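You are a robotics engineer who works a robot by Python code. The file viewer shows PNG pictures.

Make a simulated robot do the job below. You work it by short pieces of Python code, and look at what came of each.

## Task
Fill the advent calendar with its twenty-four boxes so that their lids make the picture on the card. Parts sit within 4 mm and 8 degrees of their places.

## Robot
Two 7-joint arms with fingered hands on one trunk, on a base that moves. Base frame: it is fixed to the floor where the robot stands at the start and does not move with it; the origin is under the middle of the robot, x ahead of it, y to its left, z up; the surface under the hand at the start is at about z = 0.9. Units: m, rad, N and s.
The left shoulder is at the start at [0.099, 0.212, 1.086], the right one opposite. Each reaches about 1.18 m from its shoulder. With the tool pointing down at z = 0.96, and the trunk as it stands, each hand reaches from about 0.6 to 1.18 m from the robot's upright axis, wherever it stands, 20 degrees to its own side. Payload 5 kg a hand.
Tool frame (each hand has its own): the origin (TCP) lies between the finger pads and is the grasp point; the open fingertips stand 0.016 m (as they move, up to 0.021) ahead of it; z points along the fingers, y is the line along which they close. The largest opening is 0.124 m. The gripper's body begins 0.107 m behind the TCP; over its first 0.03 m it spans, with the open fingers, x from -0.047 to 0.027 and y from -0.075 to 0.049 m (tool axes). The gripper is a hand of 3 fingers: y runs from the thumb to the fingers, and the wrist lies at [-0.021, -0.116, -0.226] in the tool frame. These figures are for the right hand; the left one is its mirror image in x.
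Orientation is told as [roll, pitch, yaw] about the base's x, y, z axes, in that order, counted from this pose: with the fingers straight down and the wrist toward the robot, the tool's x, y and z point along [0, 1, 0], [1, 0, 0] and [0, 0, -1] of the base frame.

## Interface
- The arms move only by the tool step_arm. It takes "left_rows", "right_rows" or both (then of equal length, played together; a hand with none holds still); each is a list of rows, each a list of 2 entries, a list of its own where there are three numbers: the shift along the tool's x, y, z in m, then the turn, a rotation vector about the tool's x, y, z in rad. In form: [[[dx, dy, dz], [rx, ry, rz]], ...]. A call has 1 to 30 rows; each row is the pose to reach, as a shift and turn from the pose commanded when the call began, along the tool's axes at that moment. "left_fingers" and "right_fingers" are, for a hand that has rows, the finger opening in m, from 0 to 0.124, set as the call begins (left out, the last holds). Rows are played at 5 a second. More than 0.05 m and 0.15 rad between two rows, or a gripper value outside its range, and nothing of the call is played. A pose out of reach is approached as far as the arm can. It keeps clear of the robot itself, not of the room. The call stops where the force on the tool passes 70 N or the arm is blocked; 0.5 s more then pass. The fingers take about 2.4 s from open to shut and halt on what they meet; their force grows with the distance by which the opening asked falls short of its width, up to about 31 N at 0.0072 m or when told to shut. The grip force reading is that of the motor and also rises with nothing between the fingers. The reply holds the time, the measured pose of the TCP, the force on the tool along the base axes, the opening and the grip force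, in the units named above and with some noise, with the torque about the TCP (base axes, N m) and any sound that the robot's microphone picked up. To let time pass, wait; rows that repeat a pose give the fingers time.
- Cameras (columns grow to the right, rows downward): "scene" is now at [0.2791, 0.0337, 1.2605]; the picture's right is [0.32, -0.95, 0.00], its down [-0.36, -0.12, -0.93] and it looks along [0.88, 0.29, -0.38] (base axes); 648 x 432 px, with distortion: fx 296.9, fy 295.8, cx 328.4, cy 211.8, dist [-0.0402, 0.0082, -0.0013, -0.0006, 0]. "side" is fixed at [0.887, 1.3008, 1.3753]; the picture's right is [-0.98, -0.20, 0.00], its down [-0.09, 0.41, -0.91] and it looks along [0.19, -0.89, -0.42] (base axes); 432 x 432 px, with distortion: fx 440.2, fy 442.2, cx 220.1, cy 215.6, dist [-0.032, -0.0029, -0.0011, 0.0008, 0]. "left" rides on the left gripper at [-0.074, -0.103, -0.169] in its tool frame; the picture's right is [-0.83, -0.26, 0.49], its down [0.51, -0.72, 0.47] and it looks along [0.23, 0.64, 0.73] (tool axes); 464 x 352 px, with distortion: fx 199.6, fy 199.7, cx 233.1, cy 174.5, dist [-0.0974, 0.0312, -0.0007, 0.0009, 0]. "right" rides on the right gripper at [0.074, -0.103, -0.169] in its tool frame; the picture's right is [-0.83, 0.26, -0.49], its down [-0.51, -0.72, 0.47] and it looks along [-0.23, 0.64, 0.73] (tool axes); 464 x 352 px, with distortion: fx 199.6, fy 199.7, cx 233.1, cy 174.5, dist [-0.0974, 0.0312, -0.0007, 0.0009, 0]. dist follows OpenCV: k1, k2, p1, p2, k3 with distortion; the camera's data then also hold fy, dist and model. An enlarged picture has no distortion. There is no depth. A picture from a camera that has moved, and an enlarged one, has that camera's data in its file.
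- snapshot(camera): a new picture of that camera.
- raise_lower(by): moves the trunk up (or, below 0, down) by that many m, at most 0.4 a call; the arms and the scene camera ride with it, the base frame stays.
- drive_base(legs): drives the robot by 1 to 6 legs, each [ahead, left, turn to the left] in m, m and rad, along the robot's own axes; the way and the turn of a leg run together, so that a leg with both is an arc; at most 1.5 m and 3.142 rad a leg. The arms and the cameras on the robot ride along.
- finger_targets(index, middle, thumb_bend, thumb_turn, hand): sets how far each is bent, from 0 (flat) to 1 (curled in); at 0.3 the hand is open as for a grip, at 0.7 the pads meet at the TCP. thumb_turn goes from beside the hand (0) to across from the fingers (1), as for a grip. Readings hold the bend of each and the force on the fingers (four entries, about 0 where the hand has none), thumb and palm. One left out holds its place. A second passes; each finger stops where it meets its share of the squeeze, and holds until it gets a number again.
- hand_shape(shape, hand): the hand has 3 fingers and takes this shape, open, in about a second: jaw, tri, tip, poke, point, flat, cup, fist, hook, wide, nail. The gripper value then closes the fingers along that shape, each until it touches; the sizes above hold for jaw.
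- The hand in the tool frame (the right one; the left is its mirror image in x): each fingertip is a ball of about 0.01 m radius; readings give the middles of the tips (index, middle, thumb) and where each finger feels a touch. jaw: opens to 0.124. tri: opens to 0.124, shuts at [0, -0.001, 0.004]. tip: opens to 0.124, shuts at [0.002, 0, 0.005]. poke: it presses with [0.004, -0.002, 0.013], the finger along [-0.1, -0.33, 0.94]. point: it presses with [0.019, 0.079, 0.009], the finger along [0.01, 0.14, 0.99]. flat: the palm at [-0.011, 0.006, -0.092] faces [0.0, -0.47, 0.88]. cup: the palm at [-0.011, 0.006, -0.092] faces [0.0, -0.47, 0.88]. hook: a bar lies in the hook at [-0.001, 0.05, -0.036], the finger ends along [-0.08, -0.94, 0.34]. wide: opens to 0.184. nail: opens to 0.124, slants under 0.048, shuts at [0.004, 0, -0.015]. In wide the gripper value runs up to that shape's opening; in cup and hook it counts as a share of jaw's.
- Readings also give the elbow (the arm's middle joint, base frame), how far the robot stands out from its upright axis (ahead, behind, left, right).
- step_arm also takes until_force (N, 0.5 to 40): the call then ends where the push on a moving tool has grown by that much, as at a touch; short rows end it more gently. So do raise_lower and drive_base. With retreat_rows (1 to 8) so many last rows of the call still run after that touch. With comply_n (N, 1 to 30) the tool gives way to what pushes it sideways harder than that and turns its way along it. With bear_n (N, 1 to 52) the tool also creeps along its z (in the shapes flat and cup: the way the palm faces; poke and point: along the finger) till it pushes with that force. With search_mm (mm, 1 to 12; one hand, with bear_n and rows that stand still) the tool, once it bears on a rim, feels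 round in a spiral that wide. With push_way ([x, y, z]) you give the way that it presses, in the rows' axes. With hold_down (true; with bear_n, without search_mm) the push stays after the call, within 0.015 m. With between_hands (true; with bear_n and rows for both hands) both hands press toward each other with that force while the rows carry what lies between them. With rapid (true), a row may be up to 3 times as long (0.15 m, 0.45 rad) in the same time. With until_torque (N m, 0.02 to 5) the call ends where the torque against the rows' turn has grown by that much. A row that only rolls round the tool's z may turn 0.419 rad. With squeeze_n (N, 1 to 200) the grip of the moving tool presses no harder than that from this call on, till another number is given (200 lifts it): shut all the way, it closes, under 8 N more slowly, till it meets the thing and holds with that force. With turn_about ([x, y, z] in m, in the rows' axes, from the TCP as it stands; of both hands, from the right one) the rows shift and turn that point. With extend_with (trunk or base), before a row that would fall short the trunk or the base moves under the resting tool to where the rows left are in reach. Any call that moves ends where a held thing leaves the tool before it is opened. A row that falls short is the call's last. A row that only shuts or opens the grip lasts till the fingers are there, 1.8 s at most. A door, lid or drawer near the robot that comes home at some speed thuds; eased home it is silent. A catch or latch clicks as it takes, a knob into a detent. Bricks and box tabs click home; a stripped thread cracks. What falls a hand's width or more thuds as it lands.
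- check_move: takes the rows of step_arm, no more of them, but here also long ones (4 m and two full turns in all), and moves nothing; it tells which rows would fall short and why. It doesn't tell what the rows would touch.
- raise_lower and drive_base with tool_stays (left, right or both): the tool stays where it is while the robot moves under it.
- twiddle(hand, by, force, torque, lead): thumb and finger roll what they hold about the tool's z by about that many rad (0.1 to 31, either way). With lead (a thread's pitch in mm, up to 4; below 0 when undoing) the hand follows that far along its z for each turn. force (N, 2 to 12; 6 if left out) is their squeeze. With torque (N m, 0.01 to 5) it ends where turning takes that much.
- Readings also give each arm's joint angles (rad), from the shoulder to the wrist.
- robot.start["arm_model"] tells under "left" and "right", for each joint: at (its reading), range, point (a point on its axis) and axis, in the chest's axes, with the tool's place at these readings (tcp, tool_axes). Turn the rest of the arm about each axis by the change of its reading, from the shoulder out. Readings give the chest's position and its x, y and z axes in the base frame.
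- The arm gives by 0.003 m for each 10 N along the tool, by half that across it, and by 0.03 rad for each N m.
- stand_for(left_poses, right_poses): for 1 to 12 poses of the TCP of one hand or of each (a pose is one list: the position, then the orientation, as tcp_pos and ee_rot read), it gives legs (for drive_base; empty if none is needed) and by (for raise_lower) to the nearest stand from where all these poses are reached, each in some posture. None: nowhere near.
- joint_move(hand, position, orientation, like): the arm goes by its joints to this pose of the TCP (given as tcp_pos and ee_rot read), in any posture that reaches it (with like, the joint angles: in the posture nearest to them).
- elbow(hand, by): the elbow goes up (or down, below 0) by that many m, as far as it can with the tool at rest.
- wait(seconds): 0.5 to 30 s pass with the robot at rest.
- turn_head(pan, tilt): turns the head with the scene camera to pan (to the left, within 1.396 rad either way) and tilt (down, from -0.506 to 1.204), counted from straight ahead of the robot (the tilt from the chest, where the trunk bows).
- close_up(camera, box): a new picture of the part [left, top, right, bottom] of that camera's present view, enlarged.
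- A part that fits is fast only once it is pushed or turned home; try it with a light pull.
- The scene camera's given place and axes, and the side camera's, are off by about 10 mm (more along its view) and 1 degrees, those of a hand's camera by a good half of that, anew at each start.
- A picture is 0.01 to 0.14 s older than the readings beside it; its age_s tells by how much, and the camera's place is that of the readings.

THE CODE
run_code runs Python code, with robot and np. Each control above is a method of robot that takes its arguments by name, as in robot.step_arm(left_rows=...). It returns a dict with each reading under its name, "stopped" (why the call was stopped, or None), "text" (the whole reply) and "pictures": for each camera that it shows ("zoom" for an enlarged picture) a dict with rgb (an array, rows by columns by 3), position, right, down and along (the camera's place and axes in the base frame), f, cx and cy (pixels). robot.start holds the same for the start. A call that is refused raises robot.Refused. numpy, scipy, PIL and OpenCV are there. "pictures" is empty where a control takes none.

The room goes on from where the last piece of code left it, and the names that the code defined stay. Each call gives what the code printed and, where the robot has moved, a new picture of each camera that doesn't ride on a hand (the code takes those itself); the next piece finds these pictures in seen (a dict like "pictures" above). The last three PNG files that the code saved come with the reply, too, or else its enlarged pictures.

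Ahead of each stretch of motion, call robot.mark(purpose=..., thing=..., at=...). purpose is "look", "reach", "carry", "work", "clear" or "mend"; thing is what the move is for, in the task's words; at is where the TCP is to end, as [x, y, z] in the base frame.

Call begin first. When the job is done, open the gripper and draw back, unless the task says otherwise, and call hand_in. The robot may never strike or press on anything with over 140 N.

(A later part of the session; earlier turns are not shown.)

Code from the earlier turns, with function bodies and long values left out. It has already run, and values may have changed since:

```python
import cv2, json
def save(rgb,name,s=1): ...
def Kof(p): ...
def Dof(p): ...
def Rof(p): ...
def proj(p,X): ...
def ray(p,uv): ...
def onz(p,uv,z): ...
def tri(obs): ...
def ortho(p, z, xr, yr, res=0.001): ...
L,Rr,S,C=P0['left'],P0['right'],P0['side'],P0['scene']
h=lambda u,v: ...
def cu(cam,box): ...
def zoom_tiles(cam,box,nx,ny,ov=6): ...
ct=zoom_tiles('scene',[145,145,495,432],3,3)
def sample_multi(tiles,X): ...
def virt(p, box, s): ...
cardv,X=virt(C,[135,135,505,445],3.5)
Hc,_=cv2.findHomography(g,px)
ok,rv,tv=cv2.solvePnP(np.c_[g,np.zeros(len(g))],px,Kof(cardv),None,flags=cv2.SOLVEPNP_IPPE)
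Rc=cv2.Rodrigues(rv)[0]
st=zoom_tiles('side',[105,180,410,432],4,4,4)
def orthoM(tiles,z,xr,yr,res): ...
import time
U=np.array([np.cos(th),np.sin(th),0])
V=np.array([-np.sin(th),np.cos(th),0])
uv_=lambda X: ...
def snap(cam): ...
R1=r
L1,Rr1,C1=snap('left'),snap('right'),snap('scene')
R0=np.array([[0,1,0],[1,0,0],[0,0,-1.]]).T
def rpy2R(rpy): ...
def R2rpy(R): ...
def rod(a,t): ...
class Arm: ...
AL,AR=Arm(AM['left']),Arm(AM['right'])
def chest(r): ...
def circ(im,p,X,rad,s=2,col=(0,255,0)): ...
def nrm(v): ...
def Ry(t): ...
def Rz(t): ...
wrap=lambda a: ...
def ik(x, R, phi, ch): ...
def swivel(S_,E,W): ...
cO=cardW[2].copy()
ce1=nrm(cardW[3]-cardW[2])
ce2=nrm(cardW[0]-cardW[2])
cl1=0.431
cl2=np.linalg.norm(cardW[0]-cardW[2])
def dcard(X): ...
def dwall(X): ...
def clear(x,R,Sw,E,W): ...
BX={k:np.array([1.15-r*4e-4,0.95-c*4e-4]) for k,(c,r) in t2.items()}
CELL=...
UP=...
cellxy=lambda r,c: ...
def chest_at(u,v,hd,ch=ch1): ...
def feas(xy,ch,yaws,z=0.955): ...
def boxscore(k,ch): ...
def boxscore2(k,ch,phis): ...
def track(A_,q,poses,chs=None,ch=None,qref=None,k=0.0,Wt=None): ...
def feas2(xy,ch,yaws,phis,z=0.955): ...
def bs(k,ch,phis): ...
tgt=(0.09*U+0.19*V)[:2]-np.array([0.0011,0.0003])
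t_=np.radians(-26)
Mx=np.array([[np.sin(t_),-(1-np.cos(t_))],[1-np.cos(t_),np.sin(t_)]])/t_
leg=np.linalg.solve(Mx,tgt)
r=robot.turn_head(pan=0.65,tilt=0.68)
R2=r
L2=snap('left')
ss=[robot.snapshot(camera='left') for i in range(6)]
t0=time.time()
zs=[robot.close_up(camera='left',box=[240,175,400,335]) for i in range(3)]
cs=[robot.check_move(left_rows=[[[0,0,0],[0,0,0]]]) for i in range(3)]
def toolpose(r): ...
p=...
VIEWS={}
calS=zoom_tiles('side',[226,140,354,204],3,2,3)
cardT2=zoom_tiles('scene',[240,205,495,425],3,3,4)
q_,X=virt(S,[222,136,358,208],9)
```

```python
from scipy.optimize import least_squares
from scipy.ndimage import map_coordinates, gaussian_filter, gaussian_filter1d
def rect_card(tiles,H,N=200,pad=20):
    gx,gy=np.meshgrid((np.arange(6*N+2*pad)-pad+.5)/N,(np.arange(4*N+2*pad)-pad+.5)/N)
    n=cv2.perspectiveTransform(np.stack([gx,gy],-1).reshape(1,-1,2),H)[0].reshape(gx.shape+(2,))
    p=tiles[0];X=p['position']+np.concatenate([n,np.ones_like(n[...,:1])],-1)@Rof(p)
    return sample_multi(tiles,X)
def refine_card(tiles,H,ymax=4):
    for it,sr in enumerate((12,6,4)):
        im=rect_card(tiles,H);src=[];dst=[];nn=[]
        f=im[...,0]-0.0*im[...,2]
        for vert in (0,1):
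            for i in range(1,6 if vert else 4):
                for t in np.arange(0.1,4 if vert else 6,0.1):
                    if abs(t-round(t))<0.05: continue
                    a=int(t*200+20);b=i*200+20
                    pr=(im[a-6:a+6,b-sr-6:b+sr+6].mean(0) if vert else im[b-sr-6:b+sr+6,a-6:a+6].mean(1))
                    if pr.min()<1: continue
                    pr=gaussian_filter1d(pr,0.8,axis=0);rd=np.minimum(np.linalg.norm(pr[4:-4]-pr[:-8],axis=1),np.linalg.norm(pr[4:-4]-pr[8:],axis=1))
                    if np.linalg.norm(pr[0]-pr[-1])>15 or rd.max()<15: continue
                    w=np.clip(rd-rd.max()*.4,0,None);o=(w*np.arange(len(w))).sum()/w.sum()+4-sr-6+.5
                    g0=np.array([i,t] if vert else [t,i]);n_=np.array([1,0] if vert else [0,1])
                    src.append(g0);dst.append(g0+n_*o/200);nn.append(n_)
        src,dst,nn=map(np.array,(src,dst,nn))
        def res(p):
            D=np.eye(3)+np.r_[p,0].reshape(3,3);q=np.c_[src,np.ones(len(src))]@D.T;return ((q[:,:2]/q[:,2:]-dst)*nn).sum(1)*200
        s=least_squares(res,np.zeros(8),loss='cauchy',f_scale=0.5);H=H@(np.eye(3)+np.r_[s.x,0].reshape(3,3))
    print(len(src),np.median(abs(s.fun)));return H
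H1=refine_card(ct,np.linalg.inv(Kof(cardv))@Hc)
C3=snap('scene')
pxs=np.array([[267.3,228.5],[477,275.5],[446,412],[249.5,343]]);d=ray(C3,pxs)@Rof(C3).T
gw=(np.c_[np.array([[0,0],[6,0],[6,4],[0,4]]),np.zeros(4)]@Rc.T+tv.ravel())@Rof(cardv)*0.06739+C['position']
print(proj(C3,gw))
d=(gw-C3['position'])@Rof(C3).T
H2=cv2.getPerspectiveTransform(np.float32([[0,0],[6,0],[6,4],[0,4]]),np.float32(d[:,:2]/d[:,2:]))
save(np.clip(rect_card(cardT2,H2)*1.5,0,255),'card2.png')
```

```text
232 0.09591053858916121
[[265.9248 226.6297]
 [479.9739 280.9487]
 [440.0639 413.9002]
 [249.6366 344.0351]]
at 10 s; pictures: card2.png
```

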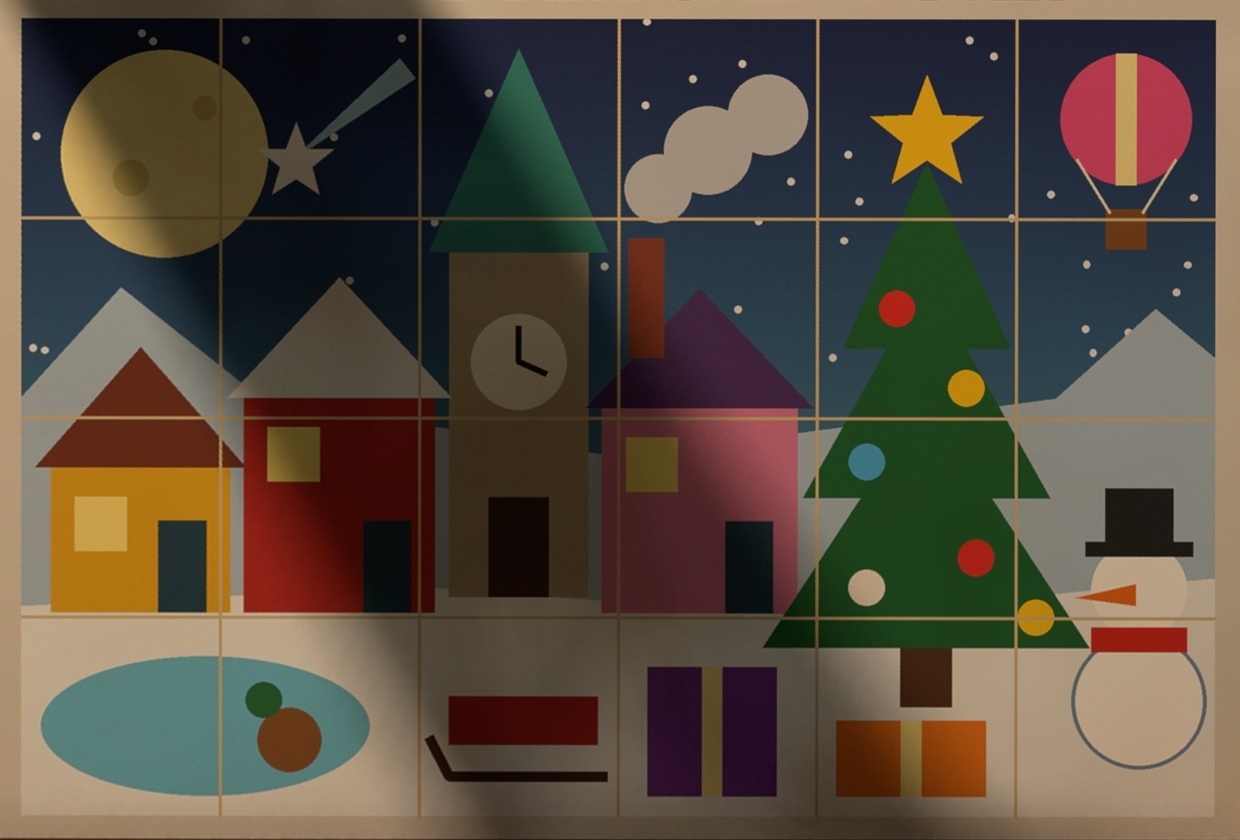

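```python
H2=refine_card(cardT2,H2)
ca,cb=rect_card(ct,H1,pad=0),rect_card(cardT2,H2,pad=0)
cardT=np.where((ca.sum(2)<3)[...,None],cb,np.maximum(ca,cb));cardT[640:,880:]=cb[640:,880:]
lib=r'''
import numpy as np, cv2
from scipy.optimize import least_squares
from scipy.spatial.transform import Rotation as Rot
from scipy.ndimage import gaussian_filter, gaussian_filter1d
def tile_edges(T,step=5):
    # T: 200x200 tile; returns pts (unit coords: a=up, b=left, in -.5...5), normals, colour gradient
    G=255*(np.clip(T,0,255)/255)**0.7
    gx=gaussian_filter(G,(1.2,1.2,0),order=(0,1,0));gy=gaussian_filter(G,(1.2,1.2,0),order=(1,0,0))
    a=(gx*gx).sum(2);b=(gx*gy).sum(2);c=(gy*gy).sum(2);ang=0.5*np.arctan2(2*b,a-c);mag=np.sqrt(0.5*(a+c+np.hypot(a-c,2*b)))
    yy,xx=np.mgrid[:200,:200].astype(np.float32);nx,ny=np.cos(ang).astype(np.float32),np.sin(ang).astype(np.float32);m32=mag.astype(np.float32)
    mp=cv2.remap(m32,xx+nx,yy+ny,1);mm=cv2.remap(m32,xx-nx,yy-ny,1)
    ok=(mag>=mp)&(mag>=mm)&(mag>7)&(xx>7)&(xx<192)&(yy>7)&(yy<192)&(np.hypot(xx-35,yy-35)>36)&(np.hypot(xx-99.5,yy-99.5)>31)
    off=0.5*(mm-mp)/(mm-2*mag+mp-1e-9)
    idx=np.argwhere(ok);idx=idx[np.argsort(-mag[ok])];P=[];Nn=[];Cg=[]
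    for i,j in idx:
        p=np.array([j+off[i,j]*nx[i,j],i+off[i,j]*ny[i,j]])
        if P and np.min(np.linalg.norm(np.array(P)-p,axis=1))<step: continue
        P.append(p);Nn.append([nx[i,j],ny[i,j]]);g=gx[i,j]*nx[i,j]+gy[i,j]*ny[i,j];Cg.append(g/np.linalg.norm(g))
    P=np.array(P);Nn=np.array(Nn)
    return np.c_[0.5-(P[:,1]+.5)/200,0.5-(P[:,0]+.5)/200],np.c_[-Nn[:,1],-Nn[:,0]],np.array(Cg)
def samp(tiles,n):
    sh=n.shape[:-1];n=n.reshape(-1,2);out=np.full((len(n),3),np.nan);best=np.zeros(len(n))
    for p in tiles:
        if 'dist' in p:
            k1,k2,p1,p2,k3=p['dist'];x,y=n.T;r2=x*x+y*y;f=1+k1*r2+k2*r2*r2
            u=(x*f+2*p1*x*y+p2*(r2+2*x*x))*p['f']+p['cx'];v=(y*f+p1*(r2+2*y*y)+2*p2*x*y)*p['fy']+p['cy']
        else: u=n[:,0]*p['f']+p['cx']+ZOFF[0];v=n[:,1]*p['f']+p['cy']+ZOFF[0]
        H,W=p['rgb'].shape[:2];m=np.minimum(np.minimum(u-1,W-2-u),np.minimum(v-1,H-2-v));m=np.where(m>0,np.minimum(m,8)*p['f']+m*1e-3,0)
        s=np.nonzero(m>best)[0]
        if len(s)==0: continue
        if 'g' not in p: p['g']=(255*(np.asarray(p['rgb'])/255.)**0.7).astype(np.float32)
        uu,vv=u[s],v[s];i=vv.astype(int);j=uu.astype(int);a=(vv-i)[:,None];b=(uu-j)[:,None];g=p['g']
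        out[s]=(g[i,j]*(1-b)+g[i,j+1]*b)*(1-a)+(g[i+1,j]*(1-b)+g[i+1,j+1]*b)*a;best[s]=m[s]
    return out.reshape(sh+(3,))
ZOFF=[0.0]
def pn(cam,X):
    c=(X-cam[0])@cam[1].T;return c[...,:2]/c[...,2:]
def measure(view,cam,X,T,Nv,Cg,sr,thr=2.5):
    # X pts, T tangents, Nv in-surface normals (sign for polarity), Cg expected colour gradient (0 = unknown); sr in m
    f=max(t['f'] for t in view['tiles']);u=pn(cam,X);t=pn(cam,X+T*1e-4)-u;t/=np.linalg.norm(t,axis=1,keepdims=True);n=np.c_[-t[:,1],t[:,0]]
    sg=np.sign(((pn(cam,X+Nv*1e-4)-u)*n).sum(1));sg[sg==0]=1;n*=sg[:,None]
    dist=np.median(np.linalg.norm(X-cam[0],axis=1));K=int(max(3,np.ceil(sr/dist*f*2)))+6;s=np.arange(-K,K+1)*0.5/f
    al=np.array([-1,0,1])*max(0.0004/dist,0.7/f)
    pr=samp(view['tiles'],u[:,None,None]+s[None,:,None,None]*n[:,None,None]+al[None,None,:,None]*t[:,None,None]).mean(2)
    val=np.isfinite(pr).all((1,2));pr=np.nan_to_num(pr)
    g=gaussian_filter1d(pr,1.6,axis=1,order=1)*2;mag=np.linalg.norm(g,axis=2);known=np.linalg.norm(Cg,axis=1)>0
    d=(g*Cg[:,None]).sum(2);sc=np.where(known[:,None],np.where(d>0.75*mag,d,0),mag)
    pk=(sc[:,1:-1]>=sc[:,:-2])&(sc[:,1:-1]>=sc[:,2:]);sp=np.zeros_like(sc);sp[:,1:-1]=np.where(pk,sc[:,1:-1],0);sp[:,:5]=0;sp[:,-5:]=0
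    w=np.exp(-0.5*(np.arange(-K,K+1)/(0.8*(K-5)))**2);i=np.clip((np.sqrt(sp)*w).argmax(1),1,2*K-1);r=np.arange(len(X))
    a,b,c=mag[r,i-1],mag[r,i],mag[r,i+1];off=np.clip(0.5*(a-c)/(a-2*b+c-1e-9),-1,1)
    ok=val&(sp[r,i]>thr);um=u+n*((i-K+off)*0.5/f)[:,None]
    return ok,um,n
def hitbox(o,X,c,R,lo,hi,eps=0.001):
    a=(o-c)@R;d=(X-o)@R;d=np.where(abs(d)<1e-12,1e-12,d);t1=(lo-a)/d;t2=(hi-a)/d
    tn=np.minimum(t1,t2).max(1);tf=np.maximum(t1,t2).min(1);return (tn<tf)&(tn<1-eps/np.linalg.norm(d,axis=1))&(tf>0)
def hitseg(o,X,A,B,rad):
    m=np.zeros(len(X),bool);d=X-o;L=np.linalg.norm(d,axis=1);d=d/L[:,None]
    for t in np.linspace(0,1,max(2,int(np.linalg.norm(B-A)/rad*2.5)+1)):
        p=A+(B-A)*t-o;s=d@p;m|=(p@p-s*s<rad*rad)&(s<L+rad)&(s>0)
    return m
'''
open('fitlib.py','w').write(lib);exec(lib)
TE={k:tile_edges(cardT[r*200:r*200+200,c*200:c*200+200]) for k,(r,c) in CELL.items()}
print({k:len(v[0]) for k,v in TE.items()})
G=dict(b=0.0242,h=0.036,tex=0.0485,ta=0.0,tb=0.0,kr=0.0066,kh=0.018,pitch=0.0564,dt=0.0032)
def box_model(k,parts='tlvb'):
    # rows: coefficient form, X = base + sum(coef*G)
    p,n,cg=TE[k];rows=[]
    z3=np.zeros(3);ez=np.array([0,0,1.])
    if 't' in parts:
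        for a,b,c in zip(p,n,cg): rows.append((0,[a[0],a[1],0],[-b[1],b[0],0],[b[0],b[1],0],c,ez,ez))
    for ax in ([1,0,0],[0,1,0],[-1,0,0],[0,-1,0]):
        ax=np.array(ax,float);t=np.cross(ez,ax)
        for s in np.linspace(-.88,.88,14):
            if 'l' in parts: rows.append((1,ax+t*s,t,ax,z3,ez,ax))
            if 'b' in parts: rows.append((2,ax+t*s-ez,t,-ez,z3,ax,ax))
        for s in np.linspace(.1,.9,10):
            if 'v' in parts: rows.append((3,ax+t-ez*s,ez,ax+t,z3,ax,t))
    return [np.array(x,float) for x in zip(*rows)]
def box_pts(m,G):
    ty,P=m[0],m[1];sc=np.where((ty==0)[:,None],[G['tex'],G['tex'],0],[G['b'],G['b'],G['h']]);return P*sc+np.where((ty==0)[:,None],[G['ta'],G['tb'],0],0)
BM={k:box_model(k) for k in CELL}
def occl(o,X,boxes,skip=None):
    m=np.zeros(len(X),bool);b=G['b']
    for j,(c,R) in boxes.items():
        if np.linalg.norm(c-X.mean(0))>0.3: continue
        if j!=skip: m|=hitbox(o,X,c,R,np.array([-b-.001,-b-.001,-G['h']]),np.array([b+.001,b+.001,0.001]))
        m|=hitseg(o,X,c+R[:,2]*0.003,c+R[:,2]*(G['kh']-0.003),G['kr']+0.002)
    return m
def meas_box(view,cam,k,pose,boxes,sr,parts=(0,1,2,3)):
    m=BM[k];c,R=pose;X=box_pts(m,G)@R.T+c;d=nrm(cam[0]-X)
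    f1=((m[5]@R.T)*d).sum(1);f2=((m[6]@R.T)*d).sum(1)
    vis=((f1>0.12)|(f2>0.12))&(abs(f2)>0.08)&(abs(f1)>0.08)&np.isin(m[0],parts)&~occl(cam[0],X,{**boxes,k:pose},k)&(((X-cam[0])@cam[1][2])>0.02)
    if view.get('mask') is not None: vis&=~view['mask'](pn(cam,X))
    if view.get('extra') is not None: vis&=~view['extra'](cam[0],X)
    i=np.nonzero(vis)[0]
    if len(i)<3: return i[:0],np.zeros((0,2)),np.zeros((0,2))
    ok,um,n=measure(view,cam,X[i],m[2][i]@R.T,m[3][i]@R.T,m[4][i],sr);return i[ok],um[ok],n[ok]
def nomcam(view): p=view['tiles'][0];return np.array(p['position'],float),Rof(p)
def fit_box_flat(view,cam,k,p,boxes,z,srs=(0.004,0.002,0.001,0.0007),parts=(0,1)):
    p=np.array(p,float)
    for sr in srs:
        i,um,n=meas_box(view,cam,k,(np.r_[p[:2],z],Rz(p[2])),boxes,sr,parts)
        if len(i)<12: return None,0,9
        Xl=box_pts(BM[k],G)[i];D=np.linalg.norm(cam[0]-np.r_[p[:2],z])
        s=least_squares(lambda q:((pn(cam,Xl@Rz(q[2]).T+np.r_[q[:2],z])-um)*n).sum(1)*D*1e3,p,loss='cauchy',f_scale=max(0.2,sr*200),x_scale=[1e-3,1e-3,.03]);p=s.x
    return p,int((abs(s.fun)<0.3).sum()),np.median(abs(s.fun))
BP={k:np.r_[BX[k],np.radians(UP[k])] for k in BX};ZL=0.94
poses=lambda BP,z:{k:(np.r_[p[:2],z],Rz(p[2])) for k,p in BP.items()}
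cam=nomcam(VIEWS['S'])
for k in BP:
    p,n,e=fit_box_flat(VIEWS['S'],cam,k,BP[k],poses(BP,ZL),ZL,srs=(0.002,0.0015,0.001,0.0007));print(k,np.round((p-BP[k])*[1e3,1e3,57.3],1),n,round(e,2));BP[k]=p
```

```text
226 0.10352874141004165
{2: 48, 9: 101, 7: 96, 14: 76, 21: 74, 4: 98, 17: 63, 13: 143, 11: 70, 6: 63, 3: 93, 18: 53, 22: 61, 24: 73, 10: 96, 5: 130, 20: 75, 12: 112, 19: 73, 15: 51, 8: 104, 1: 79, 16: 110, 23: 98}
2 [-1.   2.7 -2.2] 56 0.06
9 [-0.8  3.1  0.7] 49 0.11
7 [-0.9  2.9  2.9] 40 0.23
14 [-0.1  1.8  0.1] 49 0.2
21 [-0.   2.2  1.2] 39 0.1
4 [-0.2  2.3  0.8] 53 0.23
17 [-0.9 -0.1  0.6] 50 0.15
13 [-0.3  0.   0.6] 37 0.12
11 [ 0.   1.2 -0.5] 43 0.12
6 [1.8 1.9 0.8] 46 0.11
3 [ 0.   2.6 -0.5] 39 0.08
18 [0.6 1.9 2.3] 48 0.11
22 [-1.1  3.3 -1.3] 47 0.27
24 [-0.3  1.1 -2.6] 28 0.41
10 [ 0.9  0.9 -2. ] 39 0.17
5 [-0.   2.8  1.4] 34 0.27
20 [-0.2  2.7 -1.9] 39 0.24
12 [-1.1  0.8 -0.9] 45 0.19
19 [ 0.4  3.2 -0.5] 50 0.16
15 [0.3 2.4 0.2] 33 0.31
8 [ 0.5  3.5 -1.2] 64 0.09
1 [-2.1  2.  -1.1] 36 0.11
16 [-0.4  0.7 -0.6] 29 0.16
23 [ 0.4  1.5 -1.4] 53 0.1
at 10 s; pictures: none, as the robot has not moved
```

```python
def lid_img(view,cam,pose,half=0.03,N=180):
    a,b=np.meshgrid(np.linspace(half,-half,N),np.linspace(half,-half,N),indexing='ij')
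    X=np.stack([a,b,0*a],-1)@pose[1].T+pose[0];return np.nan_to_num(samp(view['tiles'],pn(cam,X)))
def mosaic(view,cam,ps,edges=True,N=200,half=0.03):
    out=np.zeros((4*N,6*N,3),np.uint8)
    for k,ps_ in ps.items():
        im=np.clip(lid_img(view,cam,ps_,half,N)*1.2,0,255).astype(np.uint8).copy();r_,c_=CELL[k]
        if edges:
            Xl=box_pts(BM[k],G)[BM[k][0]<2]
            for x_ in Xl: cv2.circle(im,(int(round((half-x_[1])/(2*half)*(N-1))),int(round((half-x_[0])/(2*half)*(N-1)))),1,(0,255,0),-1)
        out[r_*N:r_*N+N,c_*N:c_*N+N]=im
    return out
save(mosaic(VIEWS['S'],cam,poses(BP,ZL)),'mos.png')
```

```text
at 10 s; pictures: mos.png
```

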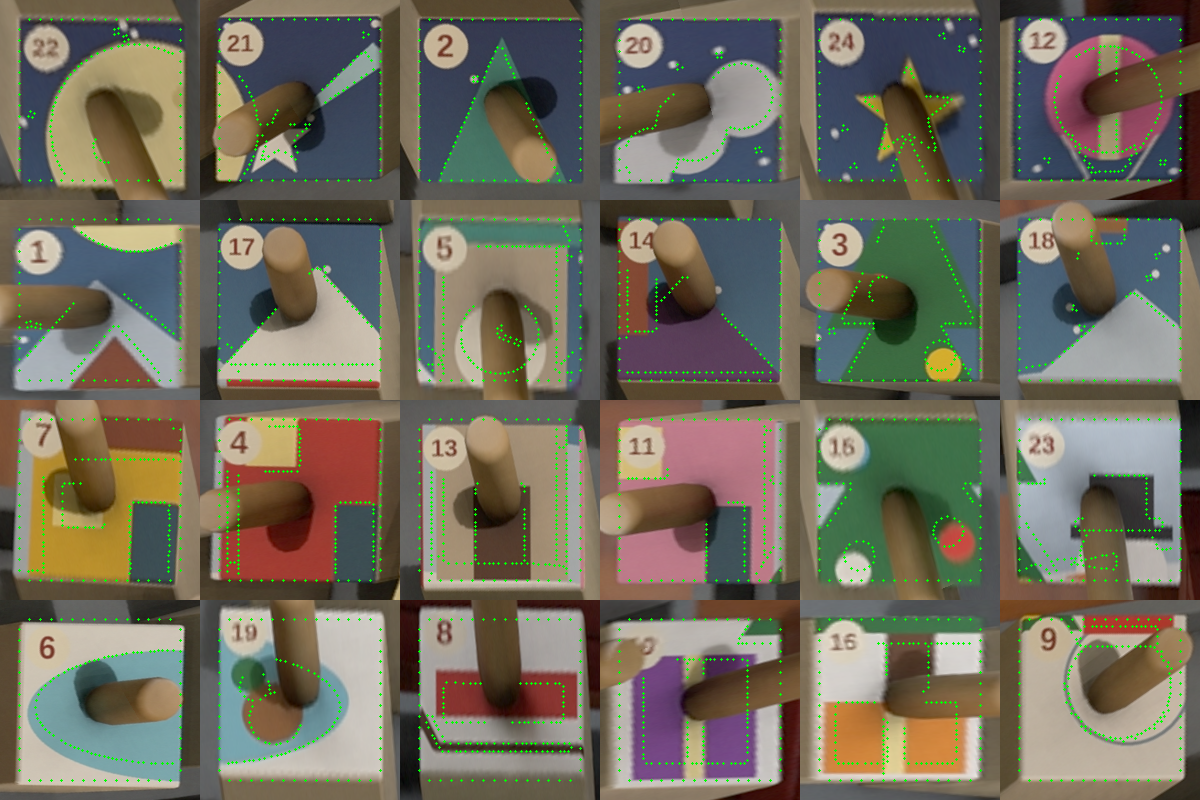

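```python
G['tex']=0.0562
for k in TE:
    p,n,cg=TE[k];s=(abs(p)<0.405).all(1);TE[k]=(p[s],n[s],cg[s])
BM={k:box_model(k) for k in CELL}
BP={k:np.r_[BX[k],np.radians(UP[k])] for k in BX}
for k in BP:
    p,n,e=fit_box_flat(VIEWS['S'],cam,k,BP[k],poses(BP,ZL),ZL,srs=(0.003,0.002,0.0015,0.001,0.0007));print(k,np.round((p-BP[k])*[1e3,1e3,57.3],1),n,round(e,2),end=' | ');BP[k]=p
save(mosaic(VIEWS['S'],cam,poses(BP,ZL)),'mos.png')
# calendar model: local a (up), b (left); divider top edges
def cal_model():
    rows=[];br=nrm(np.array([1,.92,.72]))
    for i in (-1,0,1):
        for t in np.arange(-3,3,0.125)+0.0625:
            if abs(t-round(t))<0.1: continue
            for s in (-1,1): rows.append(([i,t,0],[s*.5,0,0],[0,1,0],[-s,0,0],br))
    for j in (-2,-1,0,1,2):
        for t in np.arange(-2,2,0.125)+0.0625:
            if abs(t-round(t))<0.1: continue
            for s in (-1,1): rows.append(([t,j,0],[0,s*.5,0],[1,0,0],[0,-s,0],br))
    return [np.array(x,float) for x in zip(*rows)]
CM=cal_model()
cal_pts=lambda G:CM[0]*G['pitch']+CM[1]*G['dt']
def meas_cal(view,cam,cal,boxes,sr):
    R=Rz(cal[3]);X=cal_pts(G)@R.T+cal[:3]
    vis=(((X-cam[0])@cam[1][2])>0.02)
    for j,(c,Rb) in boxes.items():
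        b=G['b']+0.0008
        if np.linalg.norm(c-cal[:3])<0.35:
            vis&=~hitbox(cam[0],X,c,Rb,np.array([-b,-b,-G['h']]),np.array([b,b,0.0005]),0.0);vis&=~hitseg(cam[0],X,c,c+Rb[:,2]*G['kh'],G['kr']+0.001)
    # card occlusion
    nc=np.cross(ce1,ce2);d=X-cam[0];t=((cO-cam[0])@nc)/(d@nc);Y=cam[0]+d*t[:,None]-cO
    vis&=~((t>0)&(t<1)&(Y@ce1>-.01)&(Y@ce1<cl1+.01)&(Y@ce2<cl2+.01))
    if view.get('mask') is not None: vis&=~view['mask'](pn(cam,X))
    if view.get('extra') is not None: vis&=~view['extra'](cam[0],X)
    i=np.nonzero(vis)[0]
    if len(i)<3: return i[:0],np.zeros((0,2)),np.zeros((0,2))
    ok,um,n=measure(view,cam,X[i],CM[2][i]@R.T,CM[3][i]@R.T,CM[4][i],sr);return i[ok],um[ok],n[ok]
def fit_cal_flat(view,cam,cal,boxes={},srs=(0.012,0.008,0.004,0.002,0.001),free=(0,1,2,3)):
    cal=np.array(cal,float);free=list(free)
    for sr in srs:
        i,um,n=meas_cal(view,cam,cal,boxes,sr);Xl=cal_pts(G)[i];D=np.linalg.norm(cam[0]-cal[:3])
        if len(i)<10: return None,0,9
        def res(q):
            c=cal.copy();c[free]=q;return ((pn(cam,Xl@Rz(c[3]).T+c[:3])-um)*n).sum(1)*D*1e3
        s=least_squares(res,cal[free],loss='cauchy',f_scale=max(0.2,sr*200),x_scale=np.array([1e-3,1e-3,1e-3,.01])[free]);cal[free]=s.x
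    return cal,int((abs(s.fun)<0.4).sum()),np.median(abs(s.fun))
print()
cal0=np.array([1.12-0.0004*492,0.23-0.0004*549,0.935,np.radians(-12)])
for vn in ('L2','L1','L0','S','C3'):
    print(vn,fit_cal_flat(VIEWS[vn],nomcam(VIEWS[vn]),cal0,free=(0,1,3)))
```

```text
2 [-0.3  1.8 -2. ] 54 0.08 | 9 [-0.5  1.4 -0.6] 75 0.1 | 7 [-0.2  1.9  0.5] 84 0.15 | 14 [ 0.   1.5 -0.6] 58 0.2 | 21 [-0.2  1.5  1.4] 63 0.11 | 4 [-0.1  0.9 -0.7] 53 0.15 | 17 [-0.4  1.4  0. ] 81 0.12 | 13 [-0.5  2.1  0.7] 120 0.11 | 11 [ 1.   0.9 -0.8] 83 0.08 | 6 [-0.1  1.8 -0.4] 68 0.1 | 3 [ 0.1  1.8 -0.9] 65 0.1 | 18 [0.9 1.4 1.7] 71 0.11 | 22 [-0.3  1.6 -2. ] 67 0.12 | 24 [-0.   0.9 -2.7] 57 0.14 | 10 [ 0.7  1.2 -1.9] 74 0.15 | 5 [0.6 0.7 0.2] 90 0.18 | 20 [ 0.6  1.5 -1.8] 69 0.15 | 12 [-0.5  0.6 -1.2] 113 0.17 | 19 [-0.   0.9 -1. ] 69 0.16 | 15 [0.  1.  0.2] 55 0.15 | 8 [-0.2  1.1 -2.1] 107 0.07 | 1 [ 0.1  0.8 -0.8] 60 0.09 | 16 [-0.4  0.6 -0.8] 83 0.13 | 23 [ 0.   0.4 -2. ] 77 0.12 | 
L2 (array([ 0.9249,  0.0103,  0.935 , -0.2077]), 354, np.float64(0.24502755847632568))
L1 (array([ 0.9257,  0.0126,  0.935 , -0.2087]), 124, np.float64(2.236519022376065))
L0 (array([ 0.9201,  0.0072,  0.935 , -0.2106]), 213, np.float64(0.6192973872261769))
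S (array([ 0.9124, -0.0149,  0.935 , -0.211 ]), 183, np.float64(0.49797975783477544))
C3 (array([ 0.9228,  0.0044,  0.935 , -0.2187]), 96, np.float64(0.4379110554663903))
at 10 s; pictures: mos.png
```

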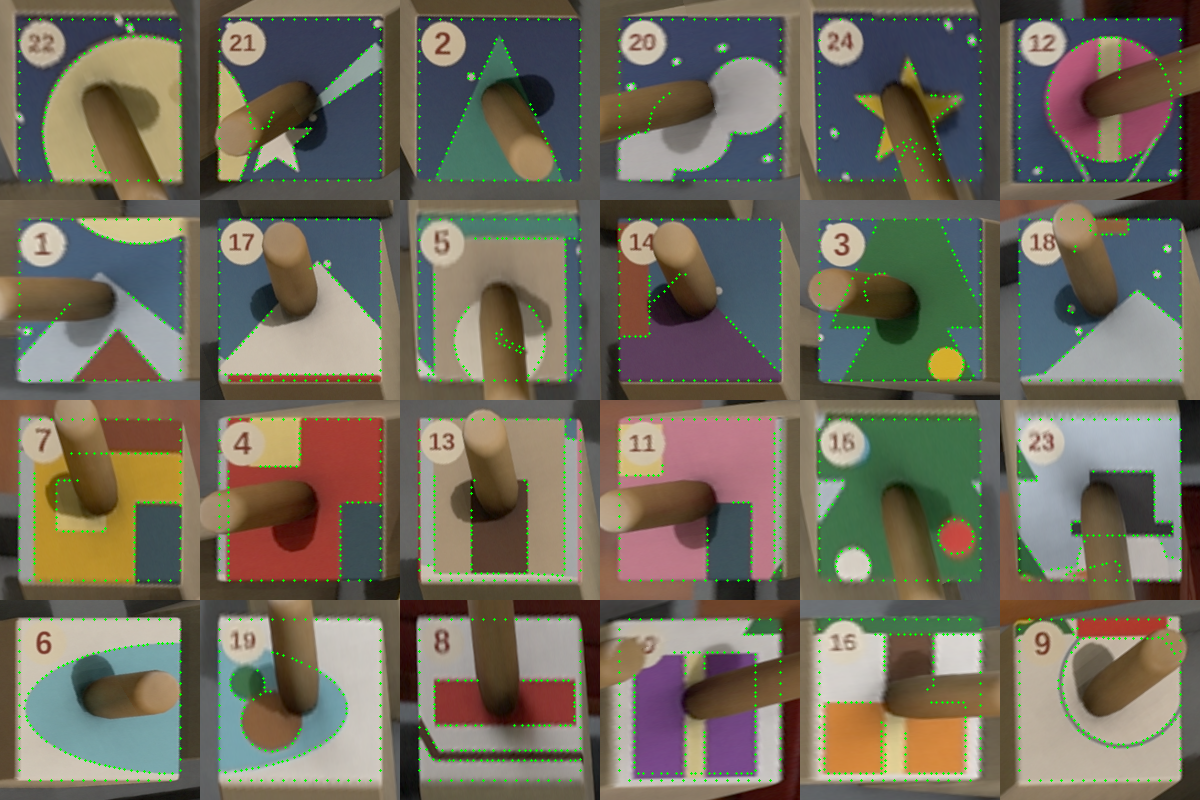

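```python
ch2=chest(R2);q0=np.array(R2['left_joint angles'])
xt=np.array([0.93,0.46,1.14]);Rt=Rz(np.radians(15))@R0
qt=ik(xt,Rt,np.array(np.radians(105)),ch2)[0];print(qt)
def report(qs,ch,every=1):
    for q in qs[::every]:
        x,R,P,A=AL.fk(q,ch);c1,c2=clear(x,R,P[1],P[3],P[5]);print(x,np.degrees(R2rpy(R)).round(0),'sw',round(np.degrees(swivel(P[1],P[3],P[5]))),'card %.3f wall %.3f'%(c1,c2),q.round(2))
report([q0+(qt-q0)*t for t in np.linspace(0,1,8)],ch2)
print('then rows to box 2')
x2=np.r_[BP[2][:2],1.0];ps=[(xt+(x2-xt)*t,Rz(np.radians(15+5*t))@R0) for t in np.linspace(0,1,21)]
report(track(AL,qt,ps,ch=ch2),ch2,4)
```

```text
[ 2.9557  1.3597 -2.9627  1.9004  1.066  -1.108   1.3195]
[0.8987 0.0469 1.418 ] [  0.  -0. -27.] sw 45 card 0.069 wall 0.174 [ 1.52  0.58 -0.6   1.63  0.86 -1.92  0.56]
[0.9081 0.0485 1.4421] [  9.  -7. -24.] sw 63 card 0.149 wall 0.174 [ 1.73  0.69 -0.94  1.67  0.89 -1.81  0.67]
[0.9307 0.084  1.4415] [ 16. -11. -20.] sw 78 card 0.222 wall 0.163 [ 1.93  0.8  -1.27  1.71  0.92 -1.69  0.78]
[0.9592 0.1519 1.4218] [ 19. -14. -14.] sw 89 card 0.285 wall 0.146 [ 2.14  0.91 -1.61  1.74  0.95 -1.57  0.89]
[0.9813 0.2426 1.3836] [ 18. -14.  -7.] sw 97 card 0.302 wall 0.137 [ 2.34  1.03 -1.95  1.78  0.98 -1.46  0.99]
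[0.9861 0.3384 1.3236] [ 14. -12.   1.] sw 102 card 0.275 wall 0.143 [ 2.55  1.14 -2.29  1.82  1.01 -1.34  1.1 ]
[0.9687 0.4176 1.2406] [ 8. -8.  9.] sw 104 card 0.245 wall 0.168 [ 2.75  1.25 -2.63  1.86  1.04 -1.22  1.21]
[0.9299 0.4601 1.1399] [ 0.  0. 15.] sw 105 card 0.189 wall 0.209 [ 2.96  1.36 -2.96  1.9   1.07 -1.11  1.32]
then rows to box 2
[0.93 0.46 1.14] [ 0.  0. 15.] sw 105 card 0.189 wall 0.209 [ 2.96  1.36 -2.96  1.9   1.07 -1.11  1.32]
[0.9538 0.5281 1.112 ] [ 0.  0. 16.] sw 97 card 0.206 wall 0.196 [ 3.09  1.51 -3.05  1.79  1.01 -1.11  1.15]
[0.9775 0.5963 1.084 ] [-0. -0. 17.] sw 85 card 0.221 wall 0.184 [ 3.13  1.7  -2.97  1.66  0.94 -1.16  0.93]
[1.0013 0.6644 1.056 ] [-0. -0. 18.] sw 85 card 0.250 wall 0.171 [ 3.14  1.72 -3.    1.49  0.98 -1.06  0.8 ]
[1.0251 0.7325 1.028 ] [-0. -0. 19.] sw 84 card 0.278 wall 0.159 [ 3.32  1.76 -3.16  1.29  1.02 -0.97  0.65]
[1.0489 0.8006 1.    ] [-0. -0. 20.] sw 75 card 0.302 wall 0.147 [ 3.55  1.86 -3.26  1.03  1.02 -0.95  0.41]
at 10 s; pictures: none, as the robot has not moved
```

```python
def ik_q3(x,R,ch,q3=-1.85):
    ph=np.radians(np.arange(40,140,0.5));q=ik(np.broadcast_to(x,(len(ph),3)),np.broadcast_to(R,(len(ph),3,3)),ph,ch)[0];return q[np.argmin(abs(q[:,2]-q3))]
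xt=np.array([0.93,0.46,1.13])
qt=ik_q3(xt,Rt,ch2,-1.9)
report([q0+(qt-q0)*t for t in np.linspace(0,1,8)],ch2)
print('then rows to box 2')
ps=[(xt+(x2-xt)*t,Rz(np.radians(15+5*t))@R0) for t in np.linspace(0,1,21)]
qs=track(AL,qt,ps,ch=ch2);report(qs,ch2,4)
x3=np.r_[cellxy(0,2),1.01];ps=[(x2+(x3-x2)*t+np.array([-0.05,0,0.03])*np.sin(np.pi*t),Rz(np.radians(20-90*t))@R0) for t in np.linspace(0,1,41)]
print('then to the cell');qs=track(AL,qs[-1],ps,ch=ch2);report(qs,ch2,5)
```

```text
[0.8987 0.0469 1.418 ] [  0.  -0. -27.] sw 45 card 0.069 wall 0.174 [ 1.52  0.58 -0.6   1.63  0.86 -1.92  0.56]
[0.9221 0.0799 1.4103] [  5.  -4. -21.] sw 56 card 0.109 wall 0.160 [ 1.6   0.71 -0.79  1.67  0.88 -1.83  0.66]
[0.9457 0.1256 1.3906] [  8.  -6. -16.] sw 66 card 0.156 wall 0.146 [ 1.67  0.85 -0.98  1.71  0.89 -1.73  0.75]
[0.9659 0.1838 1.3595] [  9.  -8. -10.] sw 74 card 0.205 wall 0.136 [ 1.75  0.98 -1.17  1.74  0.91 -1.64  0.85]
[0.9783 0.2522 1.3175] [ 9. -8. -4.] sw 81 card 0.230 wall 0.134 [ 1.82  1.11 -1.36  1.78  0.92 -1.54  0.94]
[0.9784 0.3259 1.2649] [ 7. -7.  2.] sw 86 card 0.209 wall 0.144 [ 1.9   1.25 -1.56  1.82  0.94 -1.45  1.03]
[0.9628 0.3979 1.2019] [ 4. -4.  8.] sw 90 card 0.193 wall 0.169 [ 1.97  1.38 -1.75  1.86  0.96 -1.35  1.13]
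[0.9299 0.46   1.1299] [ 0.  0. 15.] sw 93 card 0.179 wall 0.209 [ 2.05  1.51 -1.94  1.9   0.97 -1.26  1.22]
then rows to box 2
[0.93 0.46 1.13] [ 0.  0. 15.] sw 93 card 0.179 wall 0.209 [ 2.05  1.51 -1.94  1.9   0.97 -1.26  1.22]
[0.9538 0.5281 1.104 ] [ 0. -0. 16.] sw 93 card 0.200 wall 0.196 [ 2.03  1.56 -1.96  1.79  0.98 -1.15  1.12]
[0.9775 0.5963 1.078 ] [ 0. -0. 17.] sw 95 card 0.228 wall 0.184 [ 2.    1.58 -1.98  1.65  1.01 -1.04  1.02]
[1.0013 0.6644 1.052 ] [ 0. -0. 18.] sw 99 card 0.260 wall 0.171 [ 1.98  1.58 -2.01  1.49  1.08 -0.91  0.91]
[1.0251 0.7325 1.026 ] [ 0. -0. 19.] sw 103 card 0.289 wall 0.159 [ 1.93  1.54 -2.05  1.29  1.21 -0.78  0.77]
[1.0489 0.8006 1.    ] [ 0. -0. 20.] sw 111 card 0.317 wall 0.147 [ 1.86  1.46 -2.1   1.03  1.46 -0.65  0.56]
then to the cell
[1.0489 0.8006 1.    ] [ 0.  0. 20.] sw 111 card 0.317 wall 0.147 [ 1.86  1.46 -2.1   1.03  1.46 -0.65  0.56]
[1.0232 0.7032 1.0127] [ 0. -0.  9.] sw 105 card 0.281 wall 0.154 [ 1.92  1.54 -2.07  1.31  1.31 -0.7   0.57]
[1.0005 0.6057 1.0237] [ 0. -0. -2.] sw 102 card 0.234 wall 0.159 [ 1.94  1.55 -2.05  1.49  1.27 -0.72  0.54]
[0.9832 0.5082 1.0315] [  0.  -0. -14.] sw 101 card 0.175 wall 0.161 [ 1.95  1.51 -2.04  1.61  1.28 -0.72  0.49]
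[0.9729 0.4107 1.035 ] [  0.  -0. -25.] sw 102 card 0.147 wall 0.157 [ 1.94  1.41 -2.04  1.67  1.32 -0.69  0.42]
[0.9702 0.3133 1.034 ] [  0.  -0. -36.] sw 104 card 0.123 wall 0.147 [ 1.92  1.28 -2.04  1.66  1.41 -0.65  0.31]
[0.9746 0.2158 1.0287] [ -0.   0. -48.] sw 106 card 0.106 wall 0.131 [ 1.87  1.12 -2.02  1.58  1.55 -0.61  0.13]
[0.9843 0.1183 1.0202] [  0.  -0. -59.] sw 106 card 0.117 wall 0.097 [ 1.8   0.94 -1.95  1.44  1.74 -0.61 -0.13]
[0.9969 0.0208 1.01  ] [  0.  -0. -70.] sw 103 card 0.115 wall 0.073 [ 1.7   0.74 -1.84  1.22  1.92 -0.69 -0.45]
at 10 s; pictures: none, as the robot has not moved
```

```python
robot.mark(purpose='reach',thing='box 2 (tower spire)',at=xt.tolist())
r=robot.joint_move(hand='left',position=xt.tolist(),orientation=[0,0,float(np.radians(15))],like=qt.tolist());R3=r
print(r['text']);report([np.array(r['left_joint angles'])],chest(r))
L3=snap('left');save(L3['rgb'],'l3.png',2)
```

```text
clock: 13.7
left_tcp_pos: [0.9295, 0.459, 1.1297]
left_ee_rot: [0.004, -0.002, 0.262]
left_ft_force: [0.5, 0.2, 0.4]
left_torque: [0.0, 0.03, -0.01]
left_grip_width: 0.1235
left_grasp_force: 0.1
left_shape: jaw
left_bend: [0.3, 0.3, 0.3, 0.97]
left_finger forces: [0.0, 0.1, 0.0, 0.0, 0.0, 0.1]
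left_fingertips: [[-0.0087, 0.0715, 0.0032], [0.0168, 0.0729, 0.0057], [-0.0003, -0.0719, 0.0015]]
left_joint angles: [1.845, 1.51, -1.738, 1.895, 0.96, -1.267, 1.218]
left_elbow: [0.4945, 0.7548, 1.3782]
right_tcp_pos: [0.5639, -0.3568, 1.431]
right_ee_rot: [0.001, -0.002, -0.463]
right_ft_force: [0.3, 0.2, 0.5]
right_torque: [-0.02, 0.0, 0.02]
right_grip_width: 0.1236
right_grasp_force: 0.0
right_shape: jaw
right_bend: [0.3, 0.3, 0.3, 0.97]
right_finger forces: [0.0, 0.0, 0.0, 0.0, 0.0, 0.1]
right_fingertips: [[0.0088, 0.0715, 0.0035], [-0.0153, 0.0723, 0.0051], [0.0001, -0.0717, 0.002]]
right_joint angles: [1.702, 0.949, -0.881, 1.911, -1.885, 1.798, -2.347]
right_elbow: [0.136, -0.4837, 1.3908]
trunk travel left (down, up): [-0.554, 0.009]
robot x, y, heading: [0.1203, 0.1765, -0.464]
stands out: [0.731, 0.26, 0.762, 0.68]
chest position: [0.111, 0.1803, 1.3755]
chest axes: [[0.8842, -0.4426, -0.1495], [0.4476, 0.8942, 0.0001], [0.1337, -0.067, 0.9888]]
head pan, tilt: [0.649, 0.681]
[0.93   0.46   1.1298] [ 0. -0. 15.] sw 92 card 0.178 wall 0.209 [ 1.84  1.51 -1.74  1.9   0.96 -1.27  1.22]
at 14 s; pictures: scene, side, l3.png
```

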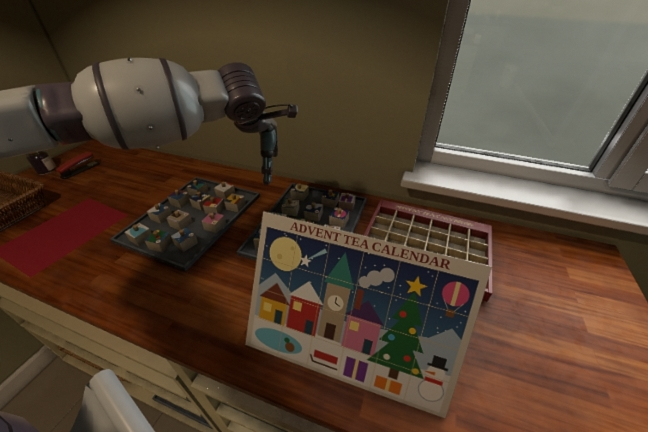

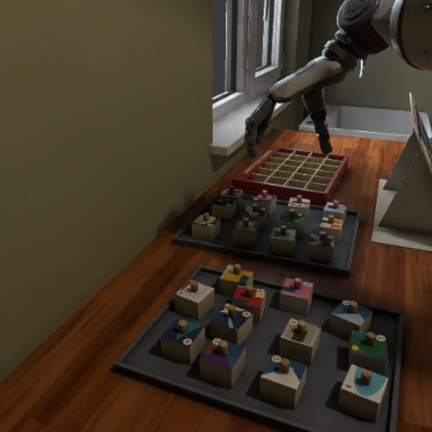

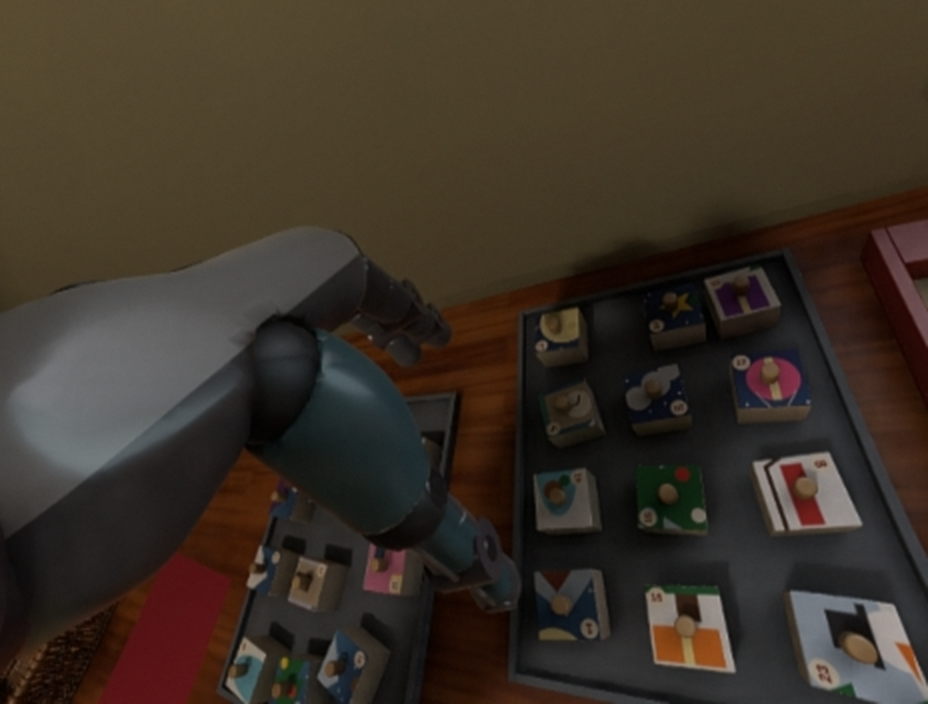

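```python
SZ={'scene':(648,432),'side':(432,432),'left':(464,352),'right':(464,352)}
def zoom_pts(cn,pic,X,pad=3):
    uv=proj(pic,X);W,H=SZ[cn]
    if not np.isfinite(uv).all(): return None
    lo=np.maximum(uv.min(0)-pad,0);hi=np.minimum(uv.max(0)+pad,[W,H])
    if (hi-lo).min()<10: return None
    return cu(cn,[lo[0],lo[1],hi[0],hi[1]])
def boxcorners(pose,m=0.006):
    b=G['b']+m;return np.array([[x,y,z] for x in(-b,b) for y in(-b,b) for z in(0.004,-G['h']-0.003)])@pose[1].T+pose[0]
def polymask(pic,polys):
    ps=[]
    for poly in polys:
        d=ray(pic,np.array(poly,float))@Rof(pic).T;ps.append(d[:,:2]/d[:,2:])
    from matplotlib.path import Path
    return lambda n:np.any([Path(p).contains_points(n) for p in ps],0)
try:
    import matplotlib
except Exception as e:
    print('no mpl')
    def polymask(pic,polys):
        ps=[]
        for poly in polys:
            d=ray(pic,np.array(poly,float))@Rof(pic).T;ps.append((d[:,:2]/d[:,2:]).astype(np.float32))
        return lambda n:np.array([any(cv2.pointPolygonTest(p,(float(a),float(b)),False)>=0 for p in ps) for a,b in n],bool)
maskOpen=polymask(L3,[np.array([[0,290],[180,255],[300,218],[360,228],[425,278],[460,335],[420,372],[390,372],[445,470],[495,515],[528,590],[515,618],[475,615],[425,590],[400,558],[350,535],[245,465],[130,570],[0,680]])/2])
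VIEWS['L3']=dict(cam='left',r=R3,tiles=zoom_tiles('left',[252,120,464,352],3,4,3)+zoom_tiles('left',[108,262,218,352],2,2,3),mask=maskOpen)
for vn in ('L0','L1','L2'): VIEWS[vn]['mask']=maskOpen
VIEWS['C4']=dict(cam='scene',r=R3,tiles=zoom_tiles('scene',[120,172,256,260],2,2,3)+zoom_tiles('scene',[270,178,500,275],3,2,3))
def coarse(view,cam,k,p,z,rng=0.035):
    half=0.022+rng;N=int(2*half/0.0005);im=lid_img(view,cam,(np.r_[p[:2],z],Rz(p[2])),half,N).astype(np.float32)
    r_,c_=CELL[k];T=255*(np.clip(cardT[r_*200:r_*200+200,c_*200:c_*200+200],0,255)/255)**0.7;m=int(round(100-0.022/G['tex']*200));T=cv2.resize(T[m:200-m,m:200-m].astype(np.float32),(88,88),interpolation=cv2.INTER_AREA)
    yy,xx=np.mgrid[:88,:88];M=((np.hypot(xx-44,yy-44)>18)&(np.hypot(xx-11,yy-11)>17)).astype(np.float32)
    s=np.nan_to_num(cv2.matchTemplate(im,T,cv2.TM_CCOEFF_NORMED,mask=np.dstack([M]*3)),nan=-1,posinf=-1,neginf=-1);i,j=np.unravel_index(s.argmax(),s.shape)
    d=np.array([half-(i+44)*2*half/(N-1),half-(j+44)*2*half/(N-1)]);return np.r_[p[:2]+Rz(p[2])[:2,:2]@d,p[2]],s.max()
VB={'S':dict(BP)}
for vn in ('L3','C4','L2'):
    v=VIEWS[vn];cam=nomcam(v);VB[vn]={};print(vn)
    for k in BP:
        p,sc=coarse(v,cam,k,BP[k]+[0.006,0.015,0],ZL,0.02)
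        if sc<0.7: continue
        p2,n,e=fit_box_flat(v,cam,k,p,{},ZL,srs=(0.003,0.002,0.001))
        if p2 is None or n<35: continue
        VB[vn][k]=p2;print('  ',k,round(sc,2),np.round((p2-BP[k])*[1e3,1e3,57.3],1),n,round(e,2))
```

```text
no mpl
L3
   17 0.76 [ 1.9 11.7  1. ] 48 0.28
   13 0.72 [0.1 2.7 0.6] 61 0.13
   18 0.85 [2.2 9.1 0.8] 68 0.14
   24 0.83 [ 2.4 19.   1.5] 64 0.08
   10 0.85 [ 1.7 20.1  1.4] 100 0.08
   5 0.77 [ 2.9 15.2  1. ] 116 0.16
   20 0.95 [ 3.1 16.4  0.4] 79 0.1
   12 0.93 [ 3.4 18.1  0.6] 109 0.08
   19 0.96 [ 3.2 13.4  0.5] 95 0.08
   15 0.94 [ 3.7 14.3  0.6] 57 0.15
   8 0.93 [ 4.  16.   1.3] 115 0.05
   1 0.91 [ 3.9 11.5  1. ] 69 0.1
   16 0.91 [ 4.3 12.5  0.5] 110 0.09
   23 0.95 [ 4.7 14.2  0.9] 82 0.13
C4
   7 0.77 [-3.1 18.  -0.9] 76 0.12
   21 0.88 [-1.5 19.  -0.6] 69 0.14
   13 0.75 [-2.1 19.1 -0. ] 80 0.11
   6 0.74 [-2.3 20.8 -0.5] 48 0.15
   3 0.76 [-3.1 19.   0.1] 52 0.27
   18 0.84 [-3.5 18.  -0.2] 43 0.24
   24 0.74 [-7.4 19.9  1.1] 69 0.16
   10 0.84 [-8.6 20.7  0.6] 94 0.12
   5 0.76 [-5.4 18.5  1.4] 86 0.22
   20 0.87 [-6.  18.8 -0.2] 72 0.15
   12 0.84 [-6.8 19.5 -0.2] 104 0.14
L2
   22 0.71 [ 9.8 18.8  1.9] 58 0.17
   20 0.92 [10.7 17.9  0.8] 74 0.17
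   8 0.89 [11.3 17.4  1.5] 101 0.06
at 14 s; pictures: 125_zoom.png, 126_zoom.png, 127_zoom.png
```

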